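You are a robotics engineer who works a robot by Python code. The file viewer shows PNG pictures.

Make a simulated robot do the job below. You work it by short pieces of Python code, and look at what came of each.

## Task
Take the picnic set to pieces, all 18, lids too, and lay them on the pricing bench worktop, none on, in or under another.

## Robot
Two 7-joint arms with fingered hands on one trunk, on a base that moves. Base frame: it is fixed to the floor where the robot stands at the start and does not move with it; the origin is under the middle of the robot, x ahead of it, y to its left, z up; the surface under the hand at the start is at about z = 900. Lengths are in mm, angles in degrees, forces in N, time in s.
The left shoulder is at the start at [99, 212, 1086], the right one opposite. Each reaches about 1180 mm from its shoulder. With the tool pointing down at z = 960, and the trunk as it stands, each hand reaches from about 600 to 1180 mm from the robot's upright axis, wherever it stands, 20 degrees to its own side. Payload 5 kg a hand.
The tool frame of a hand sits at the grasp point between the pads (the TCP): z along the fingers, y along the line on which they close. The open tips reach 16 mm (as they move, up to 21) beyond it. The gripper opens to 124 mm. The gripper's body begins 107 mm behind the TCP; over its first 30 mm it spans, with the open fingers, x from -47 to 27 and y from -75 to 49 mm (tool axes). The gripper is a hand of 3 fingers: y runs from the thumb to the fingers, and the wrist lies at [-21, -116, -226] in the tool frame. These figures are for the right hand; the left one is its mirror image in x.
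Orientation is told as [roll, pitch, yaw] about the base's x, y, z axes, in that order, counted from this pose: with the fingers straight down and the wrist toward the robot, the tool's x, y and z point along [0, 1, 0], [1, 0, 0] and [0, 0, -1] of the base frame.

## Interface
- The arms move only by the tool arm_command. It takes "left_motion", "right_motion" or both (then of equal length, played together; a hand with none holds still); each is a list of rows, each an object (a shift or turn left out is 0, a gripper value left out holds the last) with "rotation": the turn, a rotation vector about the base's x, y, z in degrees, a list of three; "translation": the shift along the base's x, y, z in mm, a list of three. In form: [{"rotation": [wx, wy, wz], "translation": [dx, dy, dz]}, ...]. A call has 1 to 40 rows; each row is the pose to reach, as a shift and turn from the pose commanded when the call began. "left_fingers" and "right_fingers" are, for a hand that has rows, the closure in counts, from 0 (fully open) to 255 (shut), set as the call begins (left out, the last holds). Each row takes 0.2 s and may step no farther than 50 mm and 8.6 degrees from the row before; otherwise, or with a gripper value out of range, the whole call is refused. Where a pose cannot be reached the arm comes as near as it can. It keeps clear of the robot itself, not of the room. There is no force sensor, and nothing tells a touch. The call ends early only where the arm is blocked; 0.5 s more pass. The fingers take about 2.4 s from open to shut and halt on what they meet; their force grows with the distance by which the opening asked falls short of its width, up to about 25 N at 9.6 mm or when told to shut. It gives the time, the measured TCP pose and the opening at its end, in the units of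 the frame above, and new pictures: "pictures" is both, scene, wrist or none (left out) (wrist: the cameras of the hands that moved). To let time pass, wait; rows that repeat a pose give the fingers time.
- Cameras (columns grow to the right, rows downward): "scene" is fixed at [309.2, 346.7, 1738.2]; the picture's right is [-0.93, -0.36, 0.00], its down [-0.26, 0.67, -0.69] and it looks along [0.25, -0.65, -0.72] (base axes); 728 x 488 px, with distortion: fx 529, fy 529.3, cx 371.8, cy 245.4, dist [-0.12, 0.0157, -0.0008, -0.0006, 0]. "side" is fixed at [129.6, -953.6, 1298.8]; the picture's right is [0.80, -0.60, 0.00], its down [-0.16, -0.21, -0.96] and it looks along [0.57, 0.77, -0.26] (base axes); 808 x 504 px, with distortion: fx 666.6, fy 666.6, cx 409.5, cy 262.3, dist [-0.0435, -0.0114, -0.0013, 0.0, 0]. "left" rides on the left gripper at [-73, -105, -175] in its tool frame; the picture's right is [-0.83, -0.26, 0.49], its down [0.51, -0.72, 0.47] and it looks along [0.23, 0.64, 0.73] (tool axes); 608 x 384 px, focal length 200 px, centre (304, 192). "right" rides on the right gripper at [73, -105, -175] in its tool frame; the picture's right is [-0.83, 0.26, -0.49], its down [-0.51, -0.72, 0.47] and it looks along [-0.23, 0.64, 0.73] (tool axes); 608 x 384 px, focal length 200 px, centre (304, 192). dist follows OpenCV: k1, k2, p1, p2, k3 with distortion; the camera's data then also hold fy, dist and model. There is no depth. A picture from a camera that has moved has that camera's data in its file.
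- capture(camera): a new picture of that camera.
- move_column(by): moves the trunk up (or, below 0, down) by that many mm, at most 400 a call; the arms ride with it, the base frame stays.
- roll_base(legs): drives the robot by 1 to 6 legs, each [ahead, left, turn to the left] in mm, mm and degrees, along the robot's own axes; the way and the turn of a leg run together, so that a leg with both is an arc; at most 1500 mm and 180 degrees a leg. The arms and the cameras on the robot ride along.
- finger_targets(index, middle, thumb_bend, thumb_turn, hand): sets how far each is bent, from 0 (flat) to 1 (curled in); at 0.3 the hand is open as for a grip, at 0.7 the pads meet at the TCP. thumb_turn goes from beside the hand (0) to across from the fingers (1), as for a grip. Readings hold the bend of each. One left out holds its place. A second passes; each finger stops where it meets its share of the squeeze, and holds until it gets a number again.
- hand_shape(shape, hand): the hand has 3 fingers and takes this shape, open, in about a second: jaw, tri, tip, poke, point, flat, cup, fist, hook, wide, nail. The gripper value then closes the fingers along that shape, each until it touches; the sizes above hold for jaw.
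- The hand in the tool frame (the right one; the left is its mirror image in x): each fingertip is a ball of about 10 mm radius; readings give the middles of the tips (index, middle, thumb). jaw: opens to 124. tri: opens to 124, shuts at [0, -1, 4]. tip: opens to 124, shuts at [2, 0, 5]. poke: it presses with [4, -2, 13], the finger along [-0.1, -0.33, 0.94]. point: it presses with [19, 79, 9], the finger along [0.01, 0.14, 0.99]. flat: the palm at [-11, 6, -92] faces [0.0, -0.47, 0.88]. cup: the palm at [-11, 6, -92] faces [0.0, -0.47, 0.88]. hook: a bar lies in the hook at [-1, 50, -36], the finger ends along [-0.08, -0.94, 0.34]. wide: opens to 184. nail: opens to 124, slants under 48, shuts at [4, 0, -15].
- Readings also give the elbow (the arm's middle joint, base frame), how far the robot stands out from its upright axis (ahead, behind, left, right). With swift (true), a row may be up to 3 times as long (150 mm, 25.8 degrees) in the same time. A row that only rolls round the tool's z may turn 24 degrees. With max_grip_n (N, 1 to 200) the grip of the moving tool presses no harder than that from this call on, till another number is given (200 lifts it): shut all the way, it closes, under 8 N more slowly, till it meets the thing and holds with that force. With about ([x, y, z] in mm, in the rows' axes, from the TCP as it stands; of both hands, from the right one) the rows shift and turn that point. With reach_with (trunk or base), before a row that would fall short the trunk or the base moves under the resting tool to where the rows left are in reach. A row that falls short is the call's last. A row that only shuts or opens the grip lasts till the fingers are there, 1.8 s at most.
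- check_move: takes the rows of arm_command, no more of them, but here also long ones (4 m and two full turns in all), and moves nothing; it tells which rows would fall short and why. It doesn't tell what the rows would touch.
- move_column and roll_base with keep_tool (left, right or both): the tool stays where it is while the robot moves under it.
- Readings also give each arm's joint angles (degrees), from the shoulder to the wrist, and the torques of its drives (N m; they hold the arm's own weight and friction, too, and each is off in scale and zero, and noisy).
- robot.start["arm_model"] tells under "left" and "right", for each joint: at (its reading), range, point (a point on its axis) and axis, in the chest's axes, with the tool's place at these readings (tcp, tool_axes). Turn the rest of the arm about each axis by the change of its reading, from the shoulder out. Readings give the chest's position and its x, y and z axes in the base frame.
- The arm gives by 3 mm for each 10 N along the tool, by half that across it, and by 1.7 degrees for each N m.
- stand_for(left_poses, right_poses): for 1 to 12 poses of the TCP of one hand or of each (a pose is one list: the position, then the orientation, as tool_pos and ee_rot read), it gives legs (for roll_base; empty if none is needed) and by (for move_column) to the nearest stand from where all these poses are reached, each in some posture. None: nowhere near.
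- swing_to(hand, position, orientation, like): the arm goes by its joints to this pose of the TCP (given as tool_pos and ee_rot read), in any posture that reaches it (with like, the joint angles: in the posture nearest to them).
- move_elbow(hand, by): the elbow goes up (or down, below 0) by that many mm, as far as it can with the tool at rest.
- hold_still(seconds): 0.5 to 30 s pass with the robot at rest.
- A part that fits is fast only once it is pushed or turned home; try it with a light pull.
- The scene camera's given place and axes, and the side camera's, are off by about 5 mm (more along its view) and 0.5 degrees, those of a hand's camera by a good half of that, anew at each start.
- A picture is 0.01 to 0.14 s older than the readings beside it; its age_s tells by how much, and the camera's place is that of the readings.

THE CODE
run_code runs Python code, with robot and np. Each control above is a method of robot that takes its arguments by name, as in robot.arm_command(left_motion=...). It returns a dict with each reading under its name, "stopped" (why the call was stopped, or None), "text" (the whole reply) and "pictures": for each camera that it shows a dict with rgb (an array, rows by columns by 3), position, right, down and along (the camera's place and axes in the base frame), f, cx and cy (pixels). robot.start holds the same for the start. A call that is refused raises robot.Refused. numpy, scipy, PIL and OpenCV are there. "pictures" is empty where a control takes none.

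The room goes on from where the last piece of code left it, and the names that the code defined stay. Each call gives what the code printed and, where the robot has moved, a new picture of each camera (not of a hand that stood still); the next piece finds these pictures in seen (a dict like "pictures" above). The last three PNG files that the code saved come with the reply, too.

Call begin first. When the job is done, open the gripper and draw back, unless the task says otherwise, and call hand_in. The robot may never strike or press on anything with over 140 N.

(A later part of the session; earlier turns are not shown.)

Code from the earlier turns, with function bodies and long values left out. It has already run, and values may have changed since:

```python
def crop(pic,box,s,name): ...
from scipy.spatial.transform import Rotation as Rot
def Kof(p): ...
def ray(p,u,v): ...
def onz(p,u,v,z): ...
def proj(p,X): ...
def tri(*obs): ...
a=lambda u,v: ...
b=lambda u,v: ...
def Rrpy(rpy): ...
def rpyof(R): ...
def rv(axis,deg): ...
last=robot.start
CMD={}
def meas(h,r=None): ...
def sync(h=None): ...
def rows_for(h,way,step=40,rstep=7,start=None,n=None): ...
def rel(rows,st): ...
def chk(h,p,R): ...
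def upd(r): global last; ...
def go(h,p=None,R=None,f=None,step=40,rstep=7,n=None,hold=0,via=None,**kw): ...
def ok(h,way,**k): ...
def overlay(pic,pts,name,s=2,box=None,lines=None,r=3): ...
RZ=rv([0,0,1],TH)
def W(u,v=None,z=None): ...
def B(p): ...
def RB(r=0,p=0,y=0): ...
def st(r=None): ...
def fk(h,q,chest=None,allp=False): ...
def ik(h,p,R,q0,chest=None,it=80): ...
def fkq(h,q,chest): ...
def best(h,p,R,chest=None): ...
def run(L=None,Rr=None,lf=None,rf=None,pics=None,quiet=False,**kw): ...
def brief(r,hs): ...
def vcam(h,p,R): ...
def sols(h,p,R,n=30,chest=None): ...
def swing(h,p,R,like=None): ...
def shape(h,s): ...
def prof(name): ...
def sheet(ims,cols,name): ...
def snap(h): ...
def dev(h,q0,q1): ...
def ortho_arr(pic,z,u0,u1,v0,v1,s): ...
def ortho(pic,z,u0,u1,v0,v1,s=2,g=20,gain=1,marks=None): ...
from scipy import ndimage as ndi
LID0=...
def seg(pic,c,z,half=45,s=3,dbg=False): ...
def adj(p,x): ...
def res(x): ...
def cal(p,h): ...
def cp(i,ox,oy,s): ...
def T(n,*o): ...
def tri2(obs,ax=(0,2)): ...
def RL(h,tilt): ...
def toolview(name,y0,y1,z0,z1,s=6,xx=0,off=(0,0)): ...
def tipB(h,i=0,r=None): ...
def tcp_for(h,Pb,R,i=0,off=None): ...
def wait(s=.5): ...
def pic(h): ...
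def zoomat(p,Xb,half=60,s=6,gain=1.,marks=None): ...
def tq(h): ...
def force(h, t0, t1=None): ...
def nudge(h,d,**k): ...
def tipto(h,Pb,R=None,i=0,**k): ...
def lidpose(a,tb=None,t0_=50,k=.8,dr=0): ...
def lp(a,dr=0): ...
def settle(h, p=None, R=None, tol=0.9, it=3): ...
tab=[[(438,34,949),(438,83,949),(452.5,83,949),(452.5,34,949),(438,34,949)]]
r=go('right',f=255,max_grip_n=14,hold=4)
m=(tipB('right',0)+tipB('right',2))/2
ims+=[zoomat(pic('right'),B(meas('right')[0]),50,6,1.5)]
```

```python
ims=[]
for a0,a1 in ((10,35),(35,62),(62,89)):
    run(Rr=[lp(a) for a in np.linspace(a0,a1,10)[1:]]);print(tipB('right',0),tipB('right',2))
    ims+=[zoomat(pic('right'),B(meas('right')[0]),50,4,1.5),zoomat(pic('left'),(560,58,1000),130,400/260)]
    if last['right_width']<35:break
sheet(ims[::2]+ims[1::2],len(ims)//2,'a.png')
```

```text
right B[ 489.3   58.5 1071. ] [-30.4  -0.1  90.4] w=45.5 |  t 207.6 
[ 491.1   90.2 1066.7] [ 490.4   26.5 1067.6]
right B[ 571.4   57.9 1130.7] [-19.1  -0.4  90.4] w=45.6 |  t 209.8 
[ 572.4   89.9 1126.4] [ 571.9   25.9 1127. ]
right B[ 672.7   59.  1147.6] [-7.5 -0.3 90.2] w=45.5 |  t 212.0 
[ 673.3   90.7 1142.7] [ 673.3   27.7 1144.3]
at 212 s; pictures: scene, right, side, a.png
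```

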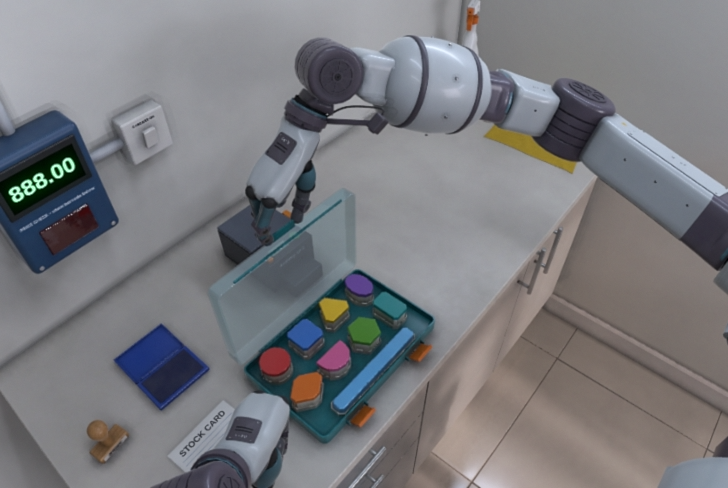

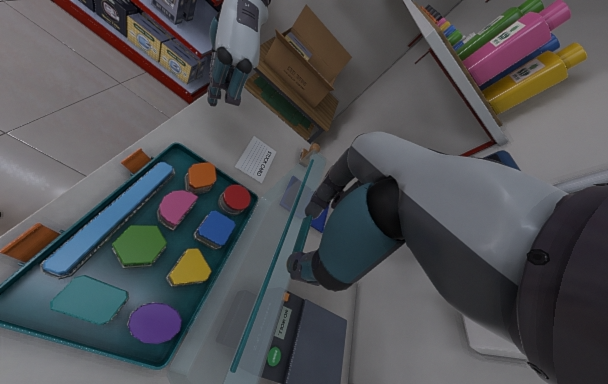

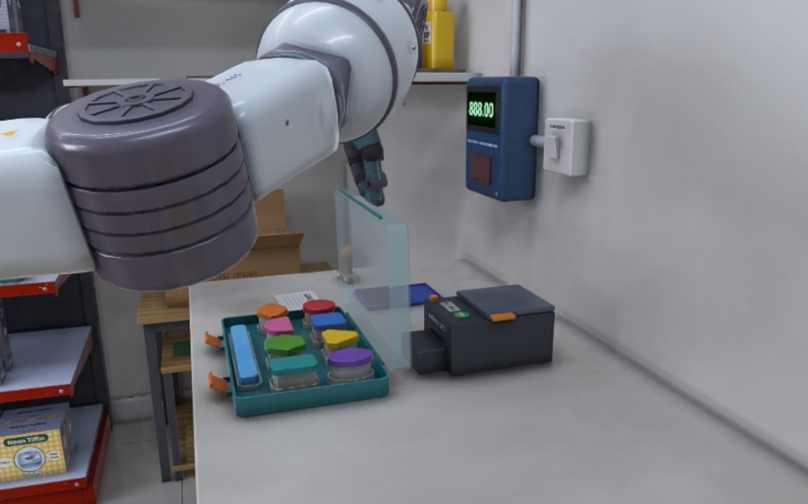

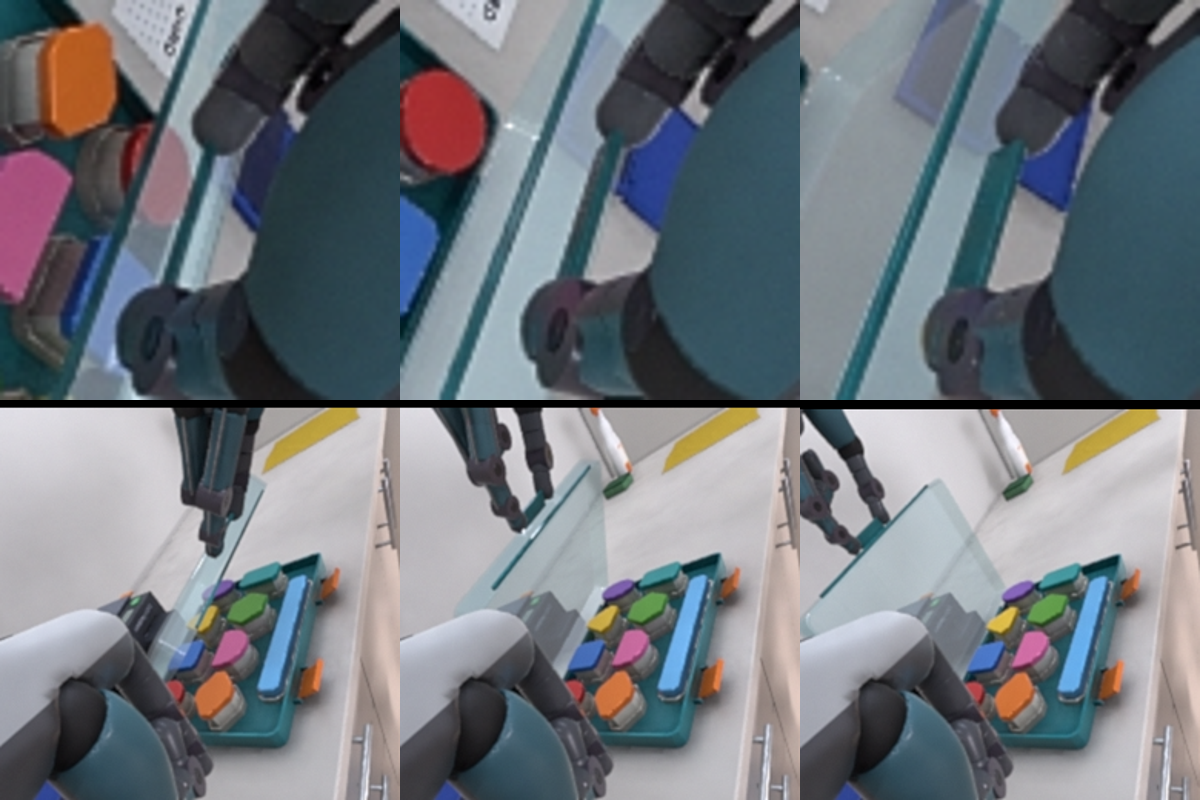

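```python
def latchpos():
    p=pic('side');A=p['rgb'][325:400,198:232].astype(float)
    m=np.clip((A[...,0]-A[...,2]-40)/40,0,1)*(A[...,0]>A[...,1]*1.4)
    m[:42]=0
    return np.array(ndi.center_of_mass(m)),p
l0,_=latchpos();print(l0)
t0=tq('right');ang=89
while ang<112:
    ang+=3;run(Rr=[lp(ang-1.5),lp(ang)],quiet=True)
    l,p=latchpos();print(ang,np.round(l-l0,2),force('right',t0),last['right_width'],tipB('right',0))
    if abs(l-l0).max()>.6:break
crop(p,(190,170,570,430),3,'a.png')
```

```text
[57.3 18. ]
92 [ 0. -0.] [0.9 0.7 0.5] 45.5 [ 683.6   90.1 1142.8]
95 [ 0. -0.] [1.1 2.  0.1] 45.5 [ 693.2   89.4 1141. ]
98 [ 0. -0.] [ 2.1  2.5 -1.1] 45.5 [ 706.6   90.3 1139.7]
101 [-0.  -0.1] [2.1 2.2 0.1] 45.5 [ 716.6   90.5 1135.6]
104 [-0.  -0.1] [ 2.1  1.7 -0.3] 45.5 [ 726.5   90.4 1132.7]
  !! right pos err [-3.9  1.1  4.2]
107 [-3.  -0.2] [-2.5  1.3  1.1] 45.6 [ 732.6   90.8 1130.1]
at 217 s; pictures: scene, right, side, a.png
```

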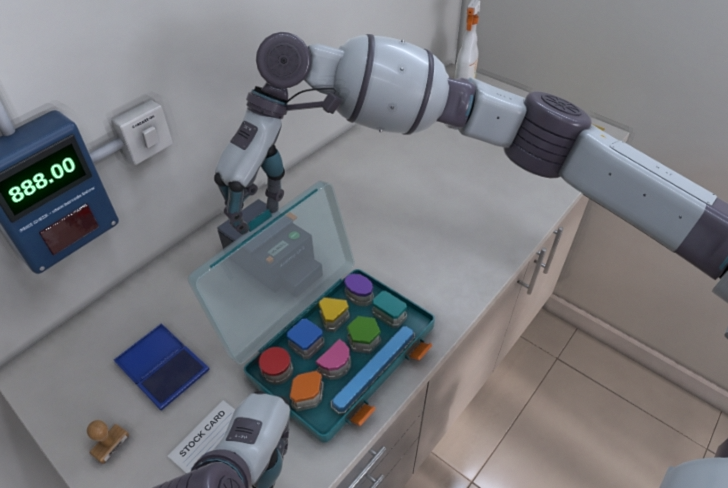

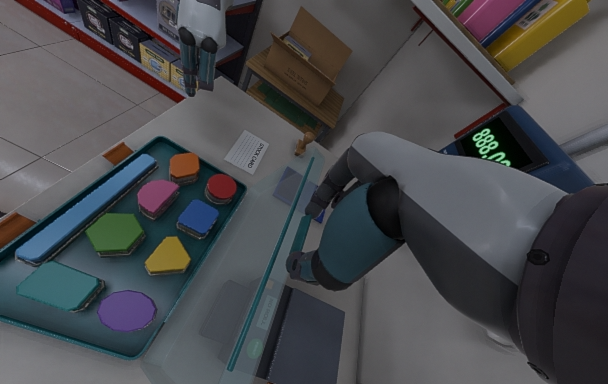

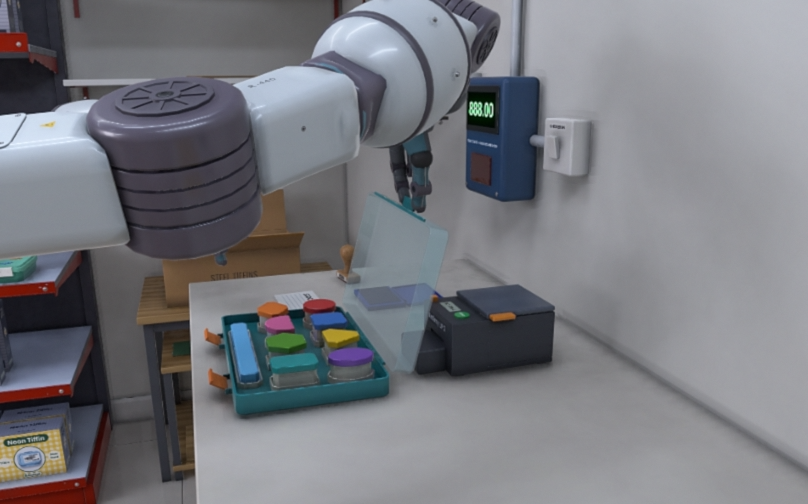

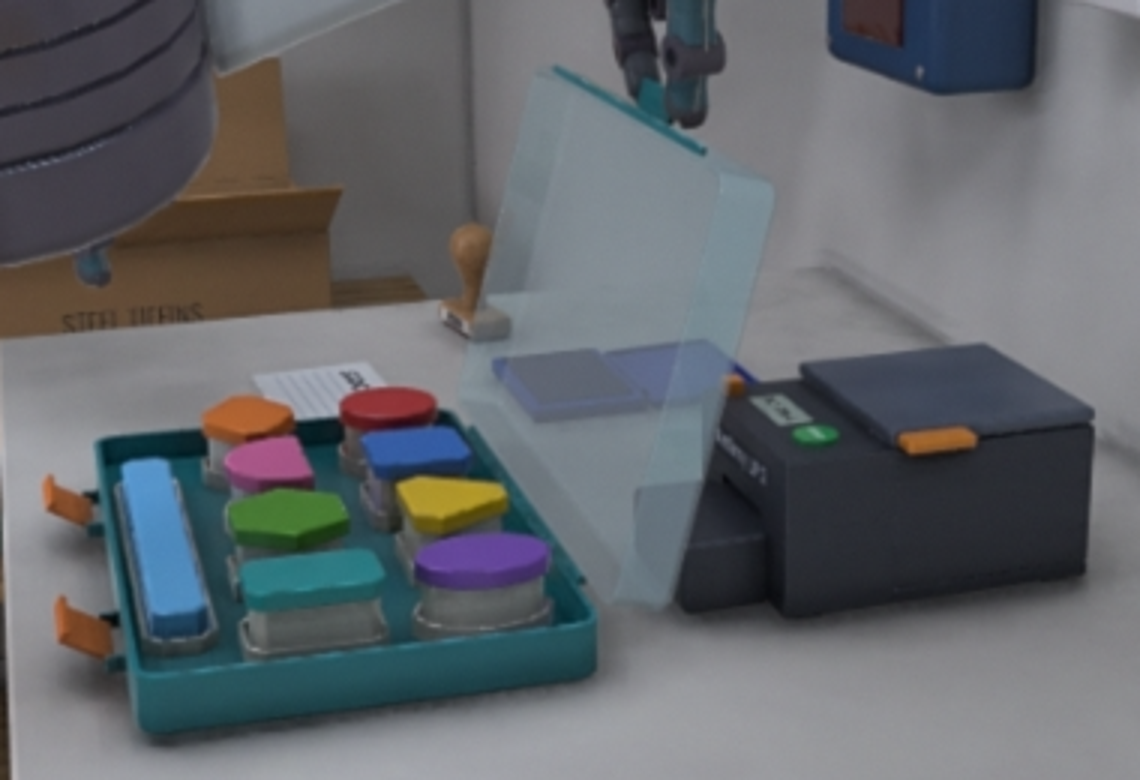

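```python
run(Rr=[lp(106),lp(105),lp(104),lp(104)]);print(latchpos()[0]-l0)
go('right',f=110,hold=3)
nudge('right',(0,0,45),step=15)
go('right',W(540,-120,1090),RB(0,0,30),via=[(W(620,-60,1200),RL('right',10))],hold=2);sync()
A1=pic('right')
go('right',W(540,-170,1000),RB(0,-15,20),hold=2);A2=pic('right')
go('left',W(500,270,1030),RB(0,0,-30),hold=2);A3=pic('left')
crop(A2,(0,60,330,384),3.5,'a.png');crop(A3,(300,40,608,330),3.5,'b.png')
```

```text
right B[ 726.1   58.6 1138.5] [-1.2 -0.2 90.3] w=44.6 |  t 217.7 
[-0. -0.]
right B[ 726.4   58.7 1138. ] [-1.2 -0.2 90.2] w=54.1 |  t 220.0 
right B[ 539.8 -121.6 1088.9] [-0.3 -0.1 30.1] w=66.6 |  t 224.5 
  !! right pos err [-1.3  3.7  2.4]
right B[ 538.7 -166.3 1002.4] [  0.1 -14.9  20. ] w=67.0 |  t 225.7 
left B[ 499.7  268.9 1028.6] [ -0.    0.2 -30.2] w=0.0 |  t 227.2
at 227 s; pictures: scene, right, left, side, a.png, b.png
```

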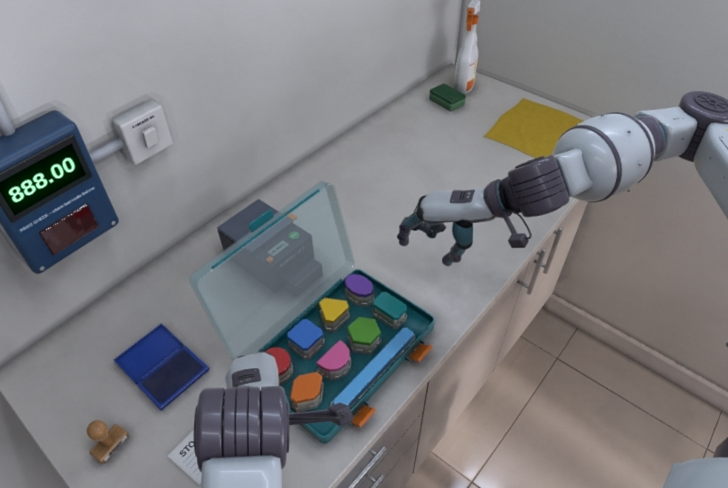

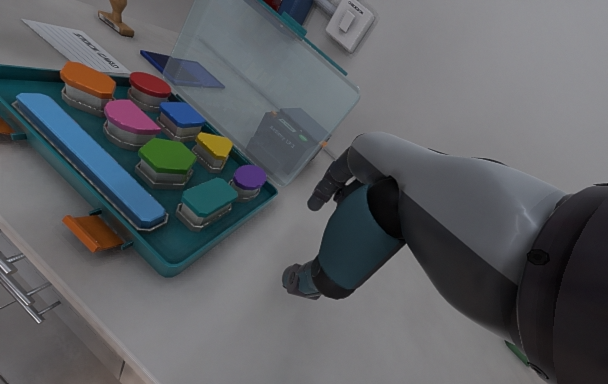

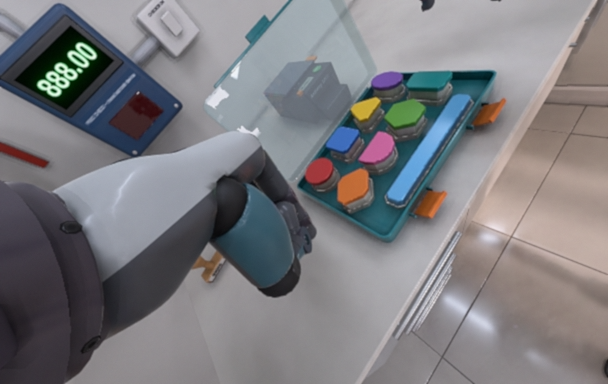

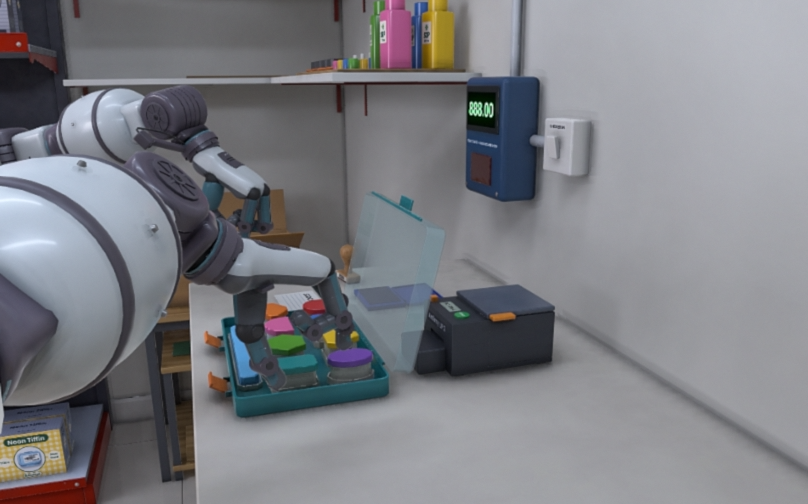

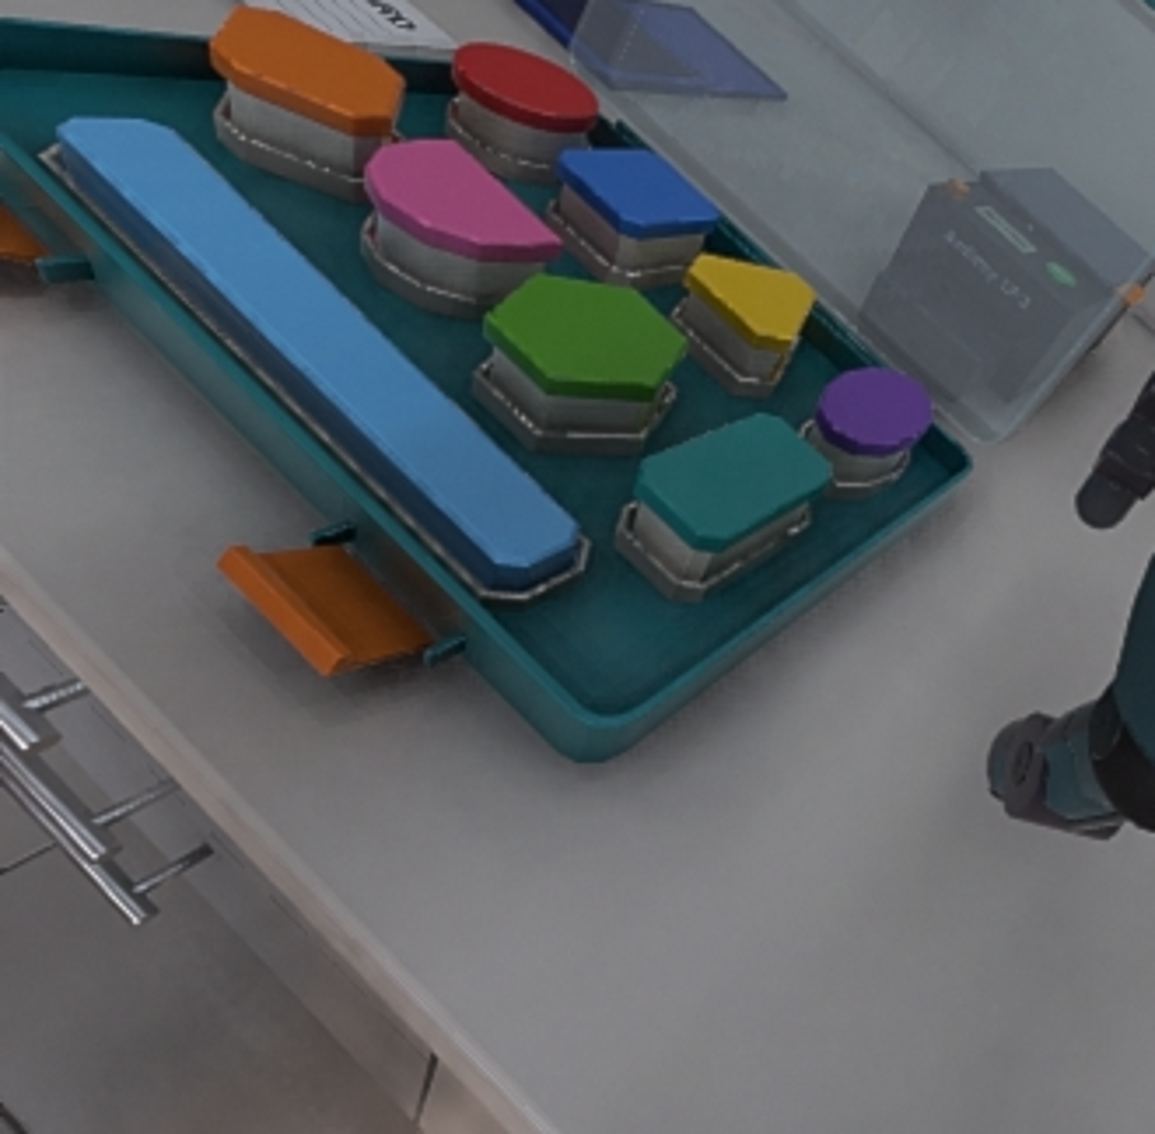

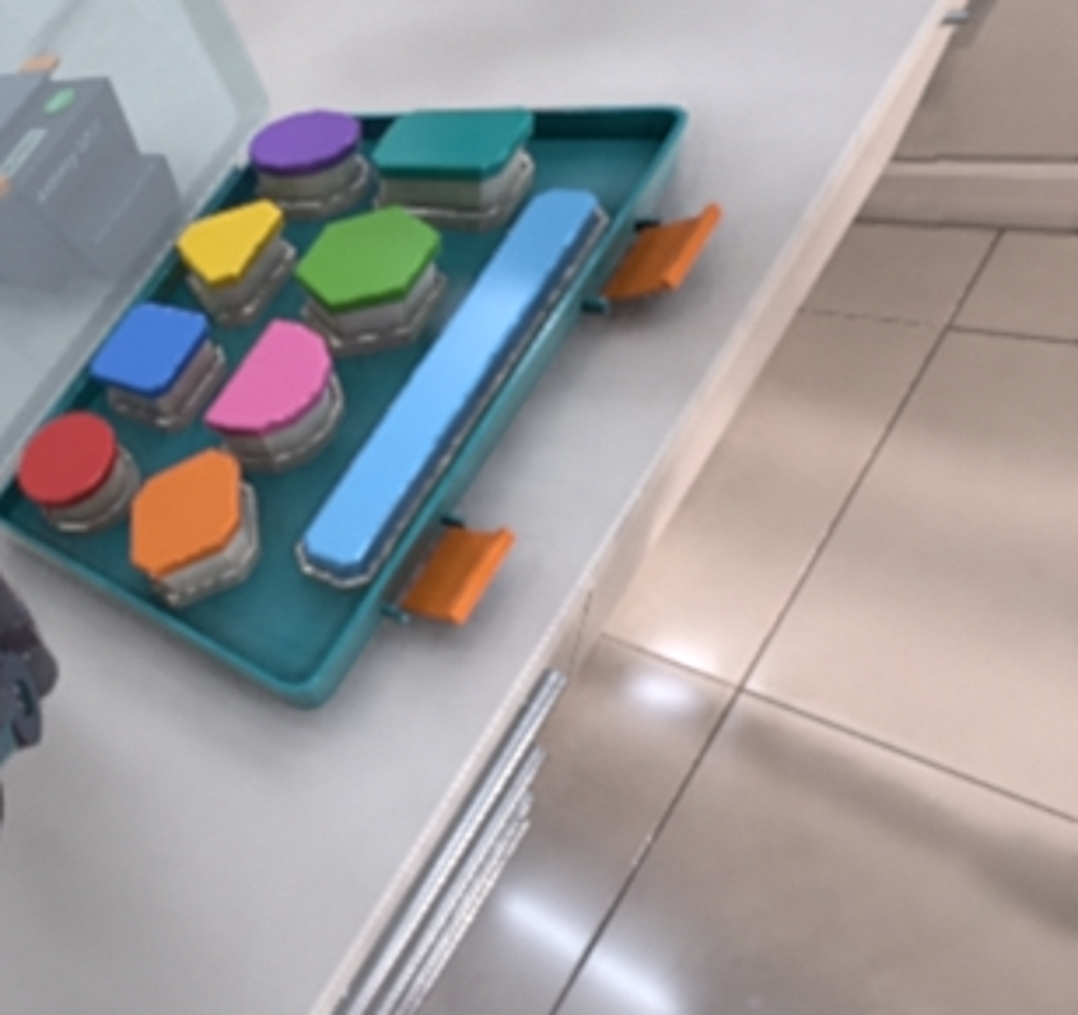

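```python
a2=lambda u,v:(A2,u/3.5-.5,60+v/3.5-.5)
a3=lambda u,v:(A3,300+u/3.5-.5,40+v/3.5-.5)
T('pink top corner R',a2(562,240),a3(277,320))
T('orange top R front',a2(362,116),a3(222,449))
T('long top left end back',a2(140,119),a3(303,540))
T('long top right end front',a2(498,565),a3(590,191))
def onuv(o,ax,val):
    p,u,v=o;c,d=ray(p,u,v);c=B(c);d=B(d);return c+d*(val-c[ax])/d[ax]
for n,o in dict(top=a2(700,538),lidbot=a2(694,552),collartop=a2(682,585),collarbot=a2(680,600)).items(): print('teal',n,onuv(o,0,503),onuv(o,1,-68))
for n,o in dict(top=a2(498,565),lidbot=a2(496,585),collartop=a2(486,597)).items(): print('long',n,onuv(o,0,462))
crop(A1,(0,60,330,384),3.5,'a.png')
sheet([ortho(p,950,440,660,-110,220,3,g=10,gain=g) for p,g in ((A1,1.4),(A3,1))],1,'b.png')
crop(A2,(120,170,240,270),9,'c.png')
```

```text
pink top corner R [550.5  65.4 949. ] [1.6, 1.6]
orange top R front [531.1 137.7 949.6] [0.6, 0.6]
long top left end back [484.4 156.  933.3] [0.6, 0.6]
long top right end front [466.  -38.  932.9] [1.3, 1.3]
teal top [503.  -66.7 948.4] [500.9 -68.  951.6]
teal lidbot [503.  -66.7 940.9] [501.  -68.  944.1]
teal collartop [503.  -67.5 922.7] [502.3 -68.  924. ]
teal collarbot [503.  -69.1 915.4] [504.8 -68.  912.2]
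long top [462.  -41.4 938.9]
long lidbot [462.  -41.9 929.6]
long collartop [462.  -39.1 919.8]
at 227 s; pictures: a.png, b.png, c.png
```

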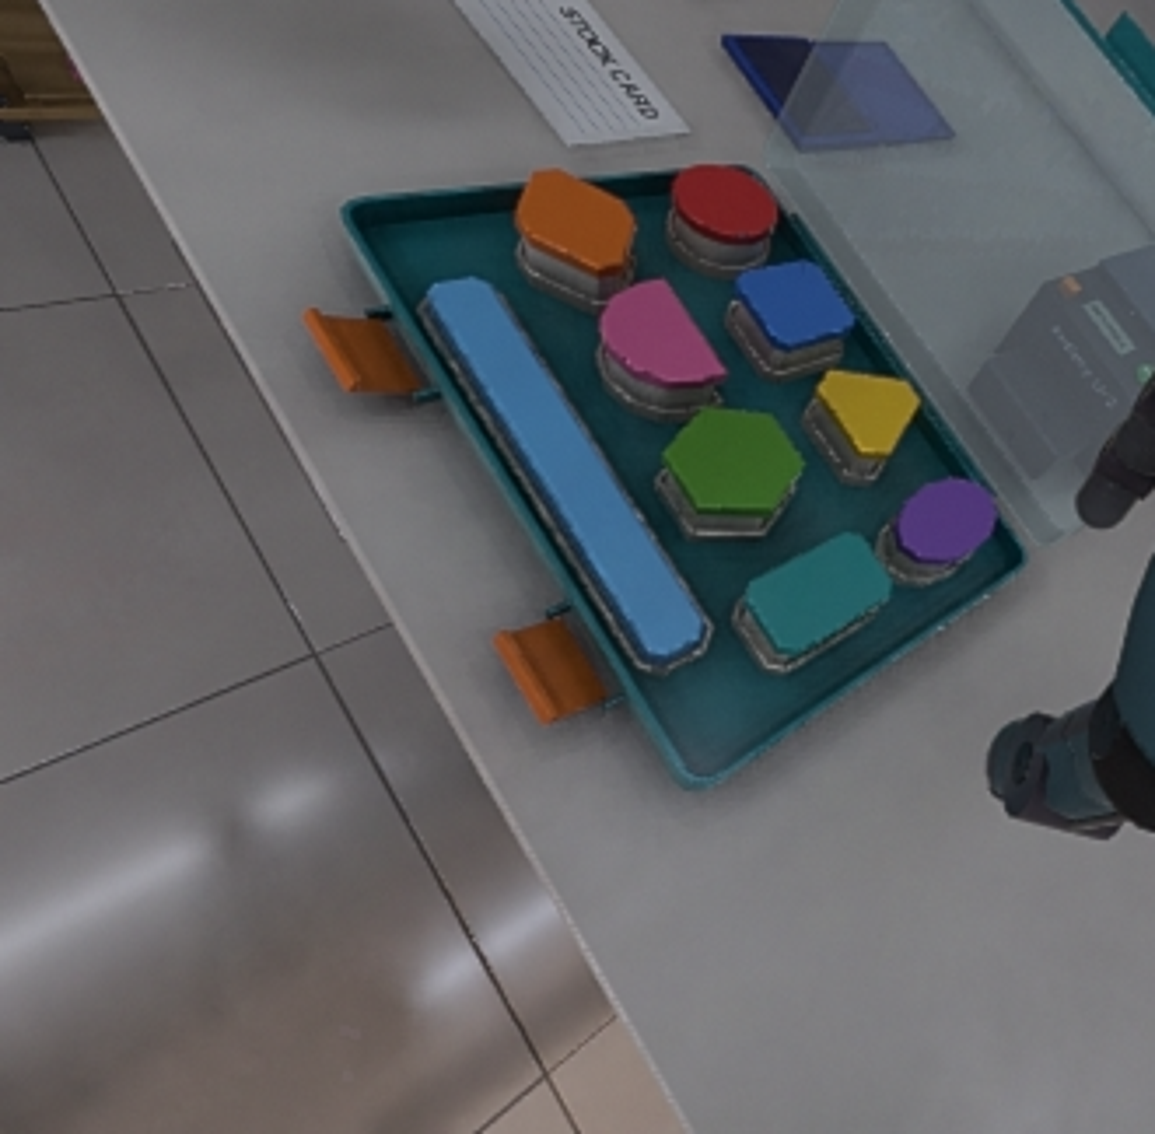

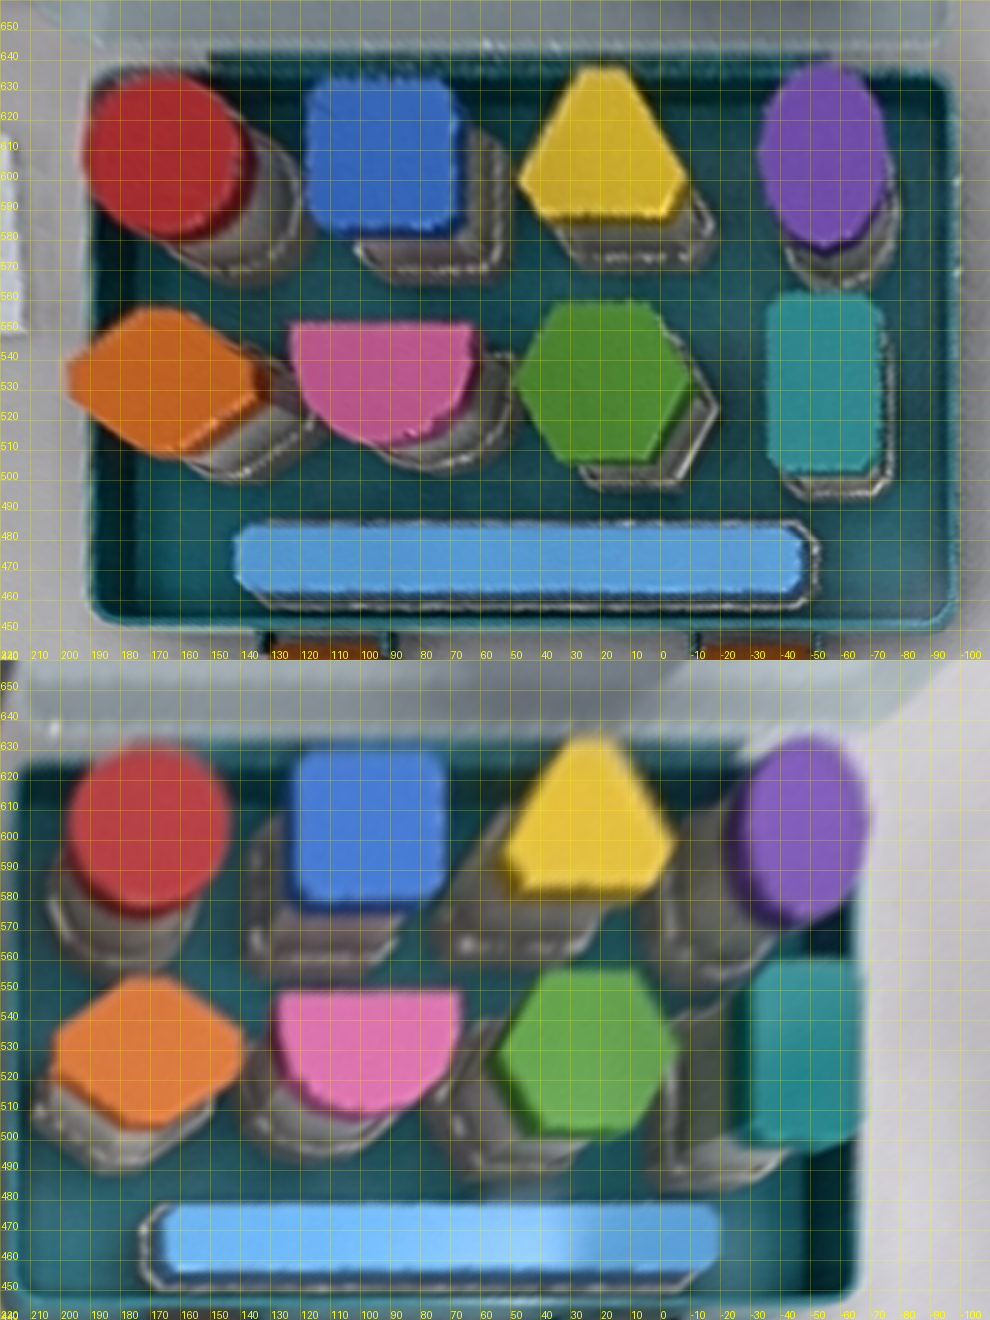

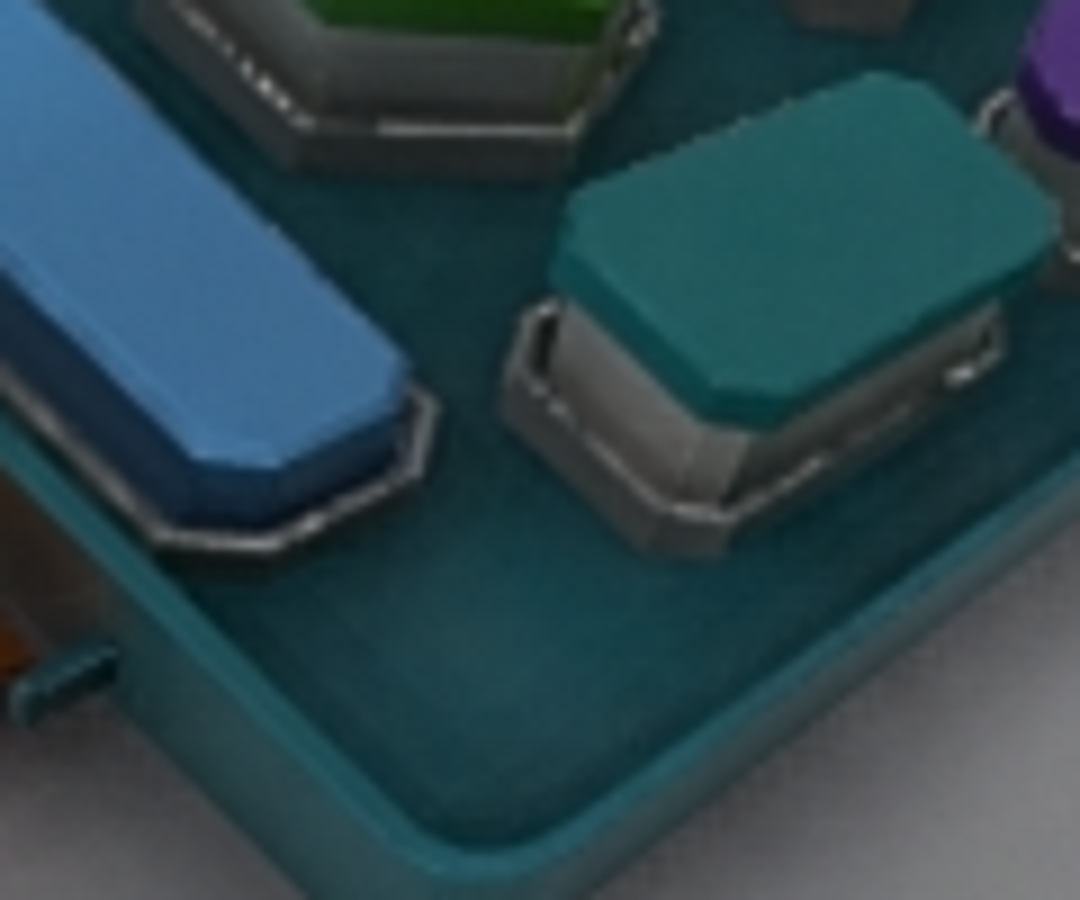

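```python
for k in range(3):
    wait(1.5)
    pr,pl=pic('right'),pic('left')
    print(last['t'],B(meas('right')[0]),B(meas('left')[0]))
    for n in ('green','pink','blue'):
        print(n,seg(pr,LID0[n],946)[0],seg(pl,LID0[n],946)[0],tri((pr,*proj(pr,W(seg(pr,LID0[n],946)[0]))[0]),(pl,*proj(pl,W(seg(pl,LID0[n],946)[0]))[0]))[0]@RZ)
sync()
```

```text
228.7 [ 538.7 -166.8 1002. ] [ 500.   268.7 1028.4]
green [533.3  21.2 946. ] [531.3  21.4 946. ] [532.3  20.8 945.9]
pink [535.3  94.8 946. ] [533.1  96.  946. ] [534.6  95.1 945.3]
blue [609.4  96.  946. ] [607.4  95.2 946. ] [608.   95.  946.3]
230.2 [ 538.7 -166.8 1002. ] [ 500.   268.7 1028.4]
green [533.4  21.3 946. ] [531.4  21.3 946. ] [532.3  20.9 946.1]
pink [535.3  94.8 946. ] [533.2  95.9 946. ] [534.7  95.1 945.3]
blue [609.4  96.1 946. ] [607.6  95.1 946. ] [608.   95.1 946.4]
231.7 [ 538.7 -166.8 1002. ] [ 500.   268.7 1028.4]
green [533.3  21.3 946. ] [531.4  21.3 946. ] [532.2  20.9 946.1]
pink [535.3  94.9 946. ] [533.2  95.9 946. ] [534.7  95.1 945.3]
blue [609.5  96.2 946. ] [607.6  95.  946. ] [607.9  95.1 946.5]
at 232 s; pictures: scene, side
```

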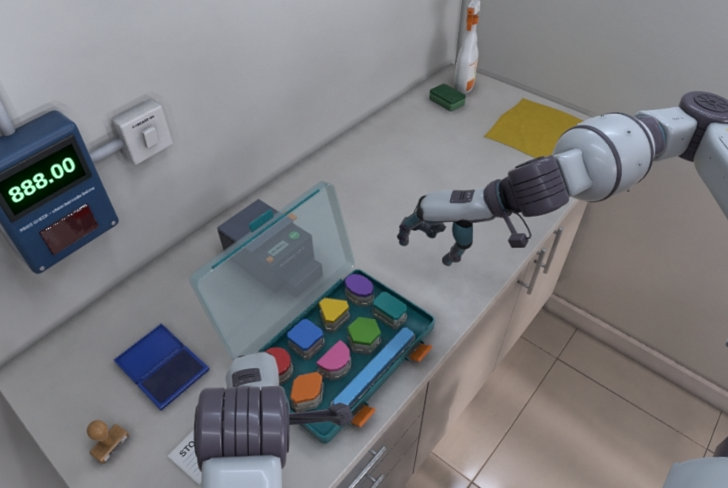

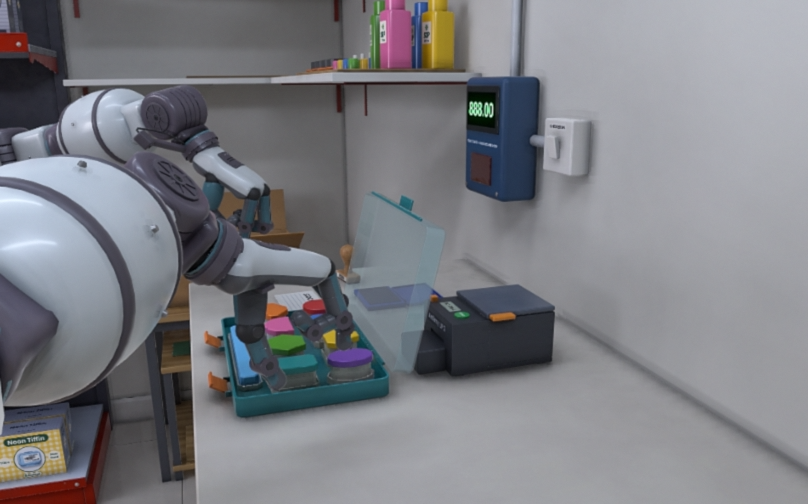

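```python
import builtins
def trim(h,tol=1.3,it=4,g=.75):
    p,R=CMD[h]
    for i in range(it):
        pm,Rm=meas(h);e=pm-p
        er=Rot.from_matrix(Rm@R.T).as_rotvec()
        if np.linalg.norm(e)<tol and np.degrees(np.linalg.norm(er))<1.:break
        CMD[h]=(p+g*e,Rot.from_rotvec(.6*er).as_matrix()@R);go(h,p,R,quiet=True,hold=1)
    return B(meas(h)[0]-p)
MID=np.array([0,-.7,4.2])
def cnt(w): return int(np.clip(round(np.interp(w,[0,27,32,48,67,75,100,124],[255,200,190,152,112,100,50,0])),0,255))
def mid(h): return (tipB(h,0)+tipB(h,2))/2
def at(Pb,R): return W(Pb)-R@MID
go('left',W(480,330,1040),RB(0,0,-40))
Rg=RB(0,0,0)
print(ok('right',[(at((533,21,1010),Rg),Rg),(at((533,21,946),Rg),Rg)]))
go('right',at((533,21,985),Rg),Rg,f=cnt(62),via=[(W(533,-100,1030),Rg)],hold=2,max_grip_n=10);print(trim('right'));st()
p=pic('right');print(seg(p,LID0['green'],946.5)[:2],tipB('right',0),tipB('right',2))
zoomat(p,(533,21,950),60,6,1.4).save('a.png')
```

```text
left B[ 482.1  327.3 1039.9] [  0.3  -0.4 -39.9] w=0.0 |  t 232.5 
(True, 'every row is in reach')
right B[534.9  19.7 987.7] [ 0.1 -0.1  0. ] w=63.0 |  t 234.7 
[-0.2  0.5 -0.7]
left B [ 482.2  327.5 1039.6] rpy [  0.2  -0.3 -39.8] w 0.0 q [93.6, 83.7, -53.5, 118.8, 96.1, -63.1, -6.2] elb [  24.   633.3 1181.9]
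right B [533.5  21.5 988.5] rpy [ 0.2 -0.1 -0. ] w 63.0 q [117.8, 26.4, -85.9, 117.6, 52.6, -93.7, 89.0] elb [ 390.6 -439.3 1187. ]
(array([534.5,  22.6, 946.5]), np.float64(2475.6666666666665)) [575.7  21.6 982.8] [491.5  21.9 985.3]
at 236 s; pictures: scene, right, left, side, a.png
```

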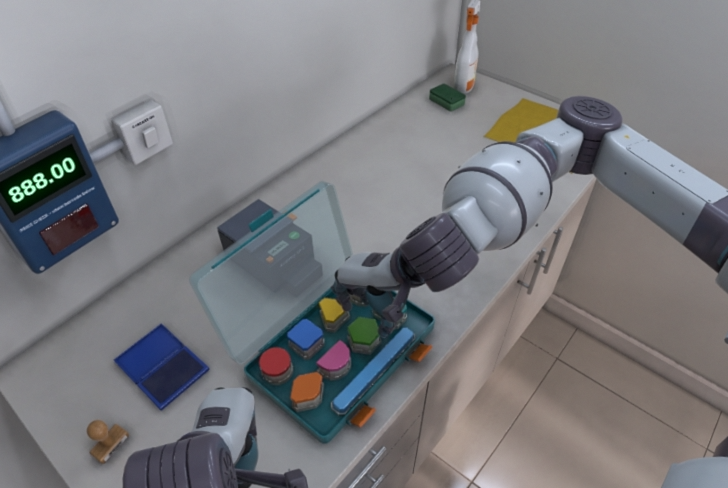

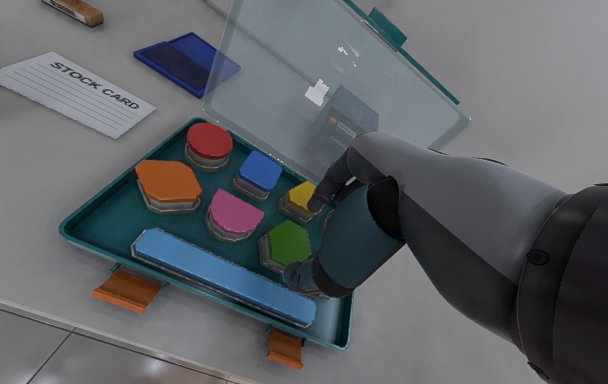

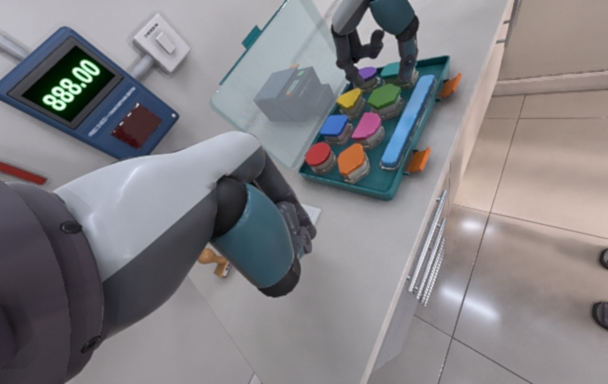

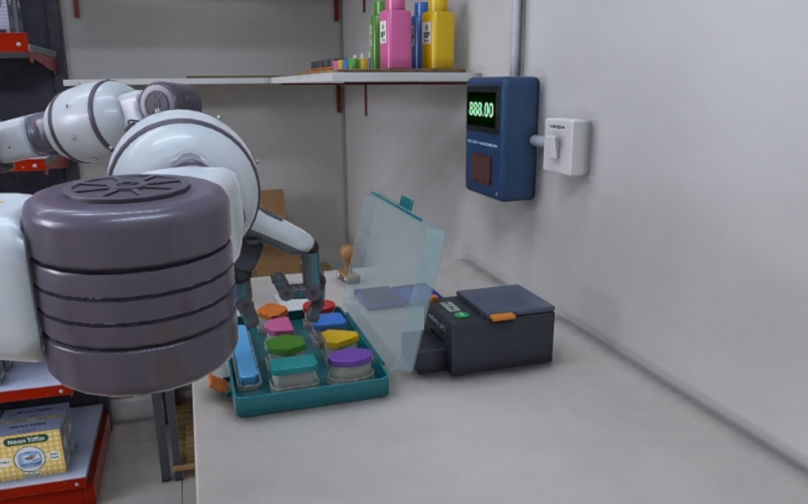

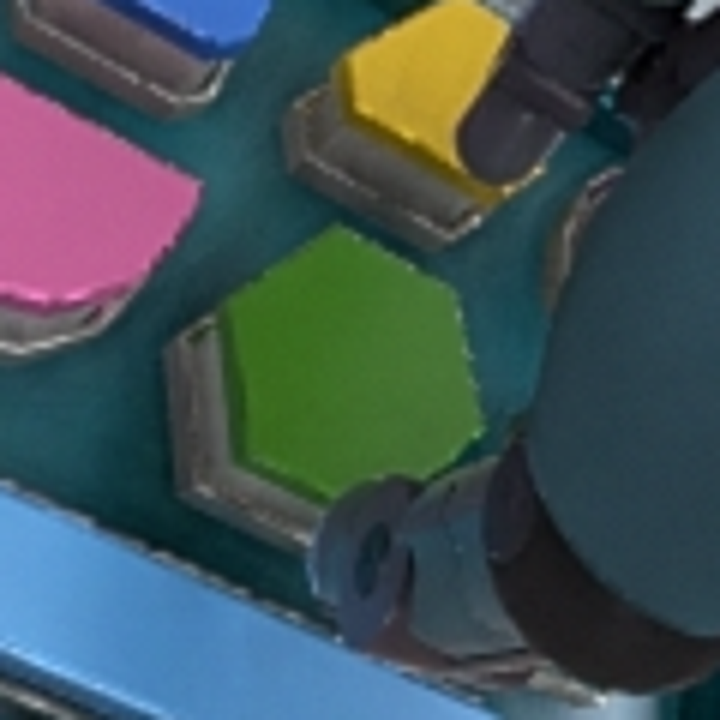

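```python
go('right',at((533.3,21.5,962),Rg),Rg,f=cnt(57),step=10,hold=2);print(trim('right'),tipB('right',0),tipB('right',2))
go('right',at((533.3,21.5,947.3),Rg),Rg,step=5,hold=1);print(tipB('right',0),tipB('right',2))
ims=[zoomat(pic('right'),(533,21,945),50,5,1.4)]
go('right',f=255,hold=3);print(tipB('right',0),tipB('right',2));t0=tq('right')
ims+=[zoomat(pic('right'),(533,21,945),50,5,1.4)]
nudge('right',(0,0,12),n=4,hold=1);print(force('right',t0),last['right_width'])
ims+=[zoomat(pic('right'),(533,21,945),50,5,1.4)]
sheet(ims,3,'a.png');crop(pic('side'),(200,270,400,420),5,'b.png')
```

```text
right B[533.4  22.4 965.5] [ 0.2 -0.1 -0. ] w=59.7 |  t 236.7 
[-0.6  0.9 -0.7] [573.1  21.8 961.3] [493.3  22.9 962.8]
right B[534.7  22.  950.5] [ 0.2 -0.1 -0. ] w=59.7 |  t 237.8 
[574.4  21.4 946.3] [494.6  22.5 947.8]
right B[534.8  22.1 950.2] [ 0.2 -0.1 -0. ] w=48.2 |  t 239.5 
[566.7  22.  945.4] [498.8  22.7 946.6]
[-0.4  0.1  0.2] 47.7
at 241 s; pictures: scene, right, side, a.png, b.png
```

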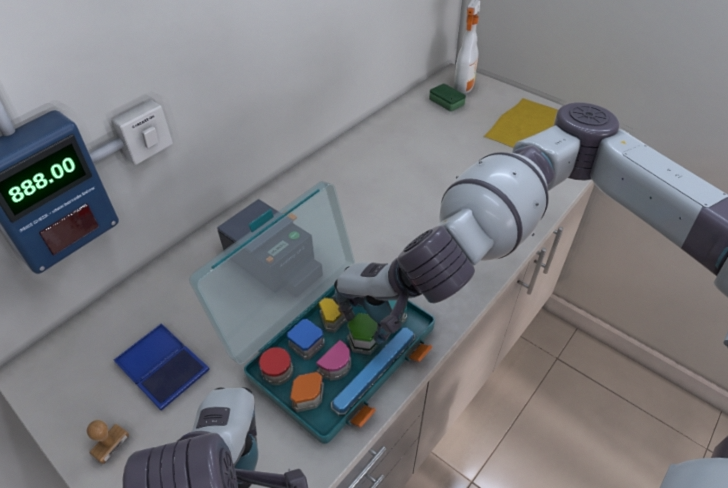

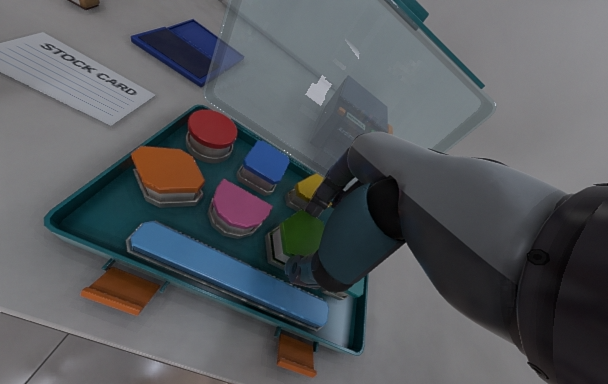

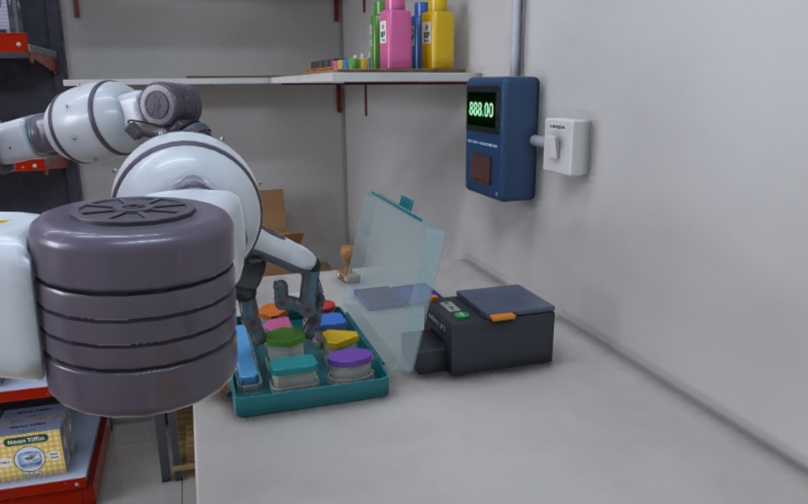

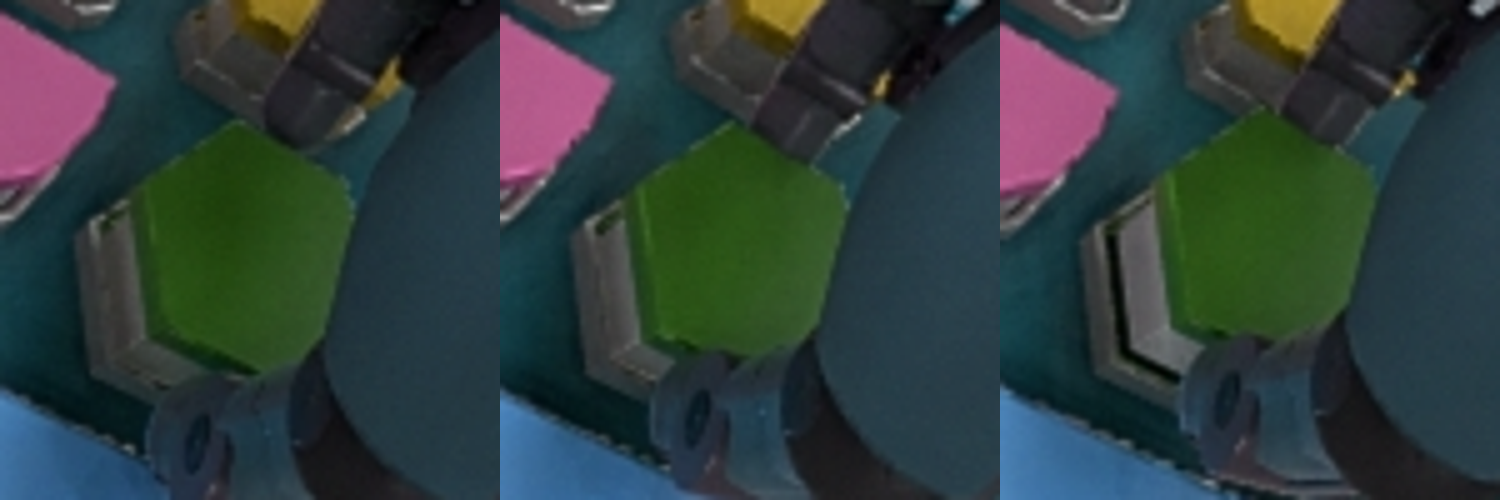

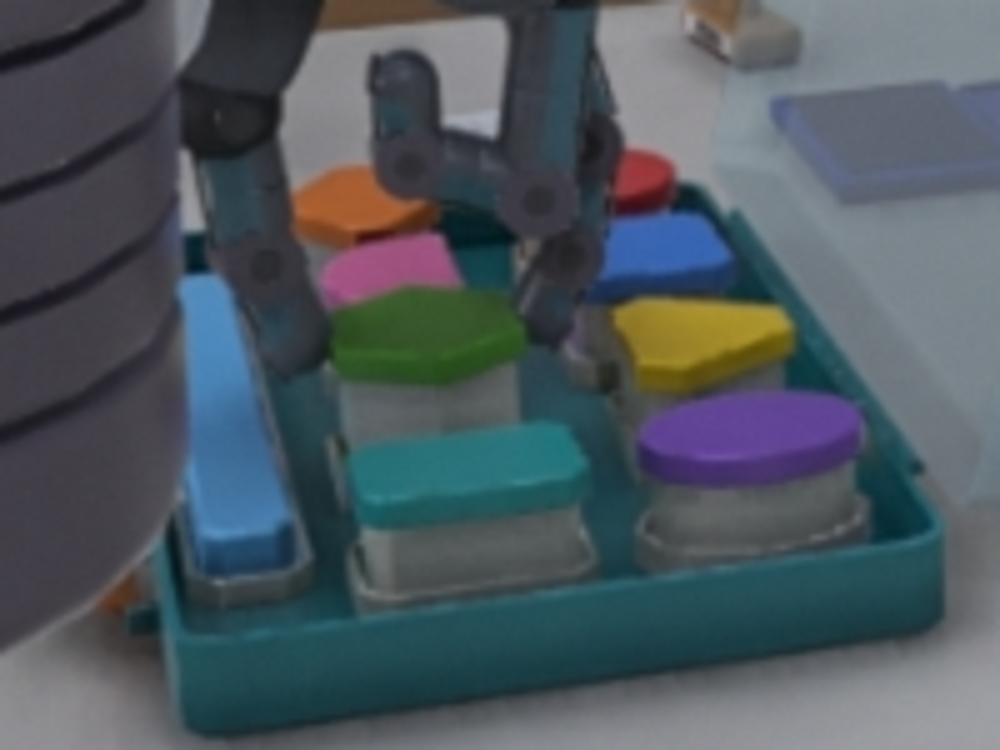

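```python
nudge('right',(0,0,70),step=12)
go('right',at((520,-260,1010),Rg),Rg,via=[(at((525,-150,1030),Rg),Rg)],step=30,hold=3)
wait(.5)
pl=pic('left');ps=pic('side');print(mid('right'))
go('left',W(500,20,1040),RB(-30,0,0),via=[(W(450,200,1080),RB(-10,0,-10))],hold=2);st()
pl=pic('left')
sheet([zoomat(ps,(520,-260,1000),70,5),zoomat(pl,(520,-260,1000),50,7)],2,'a.png')
```

```text
right B[ 522.6 -260.3 1013.2] [-0.2  0.2 -0. ] w=47.4 |  t 245.0 
[ 520.2 -261.  1009.1]
left B[ 499.8   21.3 1040.3] [-29.9   0.1   0.2] w=0.0 |  t 248.4 
left B [ 499.8   21.3 1040.3] rpy [-29.9   0.1   0.2] w 0.0 q [95.5, 56.0, -58.1, 132.2, 58.8, -70.5, 82.8] elb [ 220.7  540.7 1097.9]
right B [ 521.1 -259.9 1014.1] rpy [-0.2  0.1 -0.1] w 47.4 q [116.4, 62.6, -80.3, 129.1, 58.9, -81.5, 67.5] elb [ 200.8 -670.3 1190.2]
at 248 s; pictures: scene, right, left, side, a.png
```

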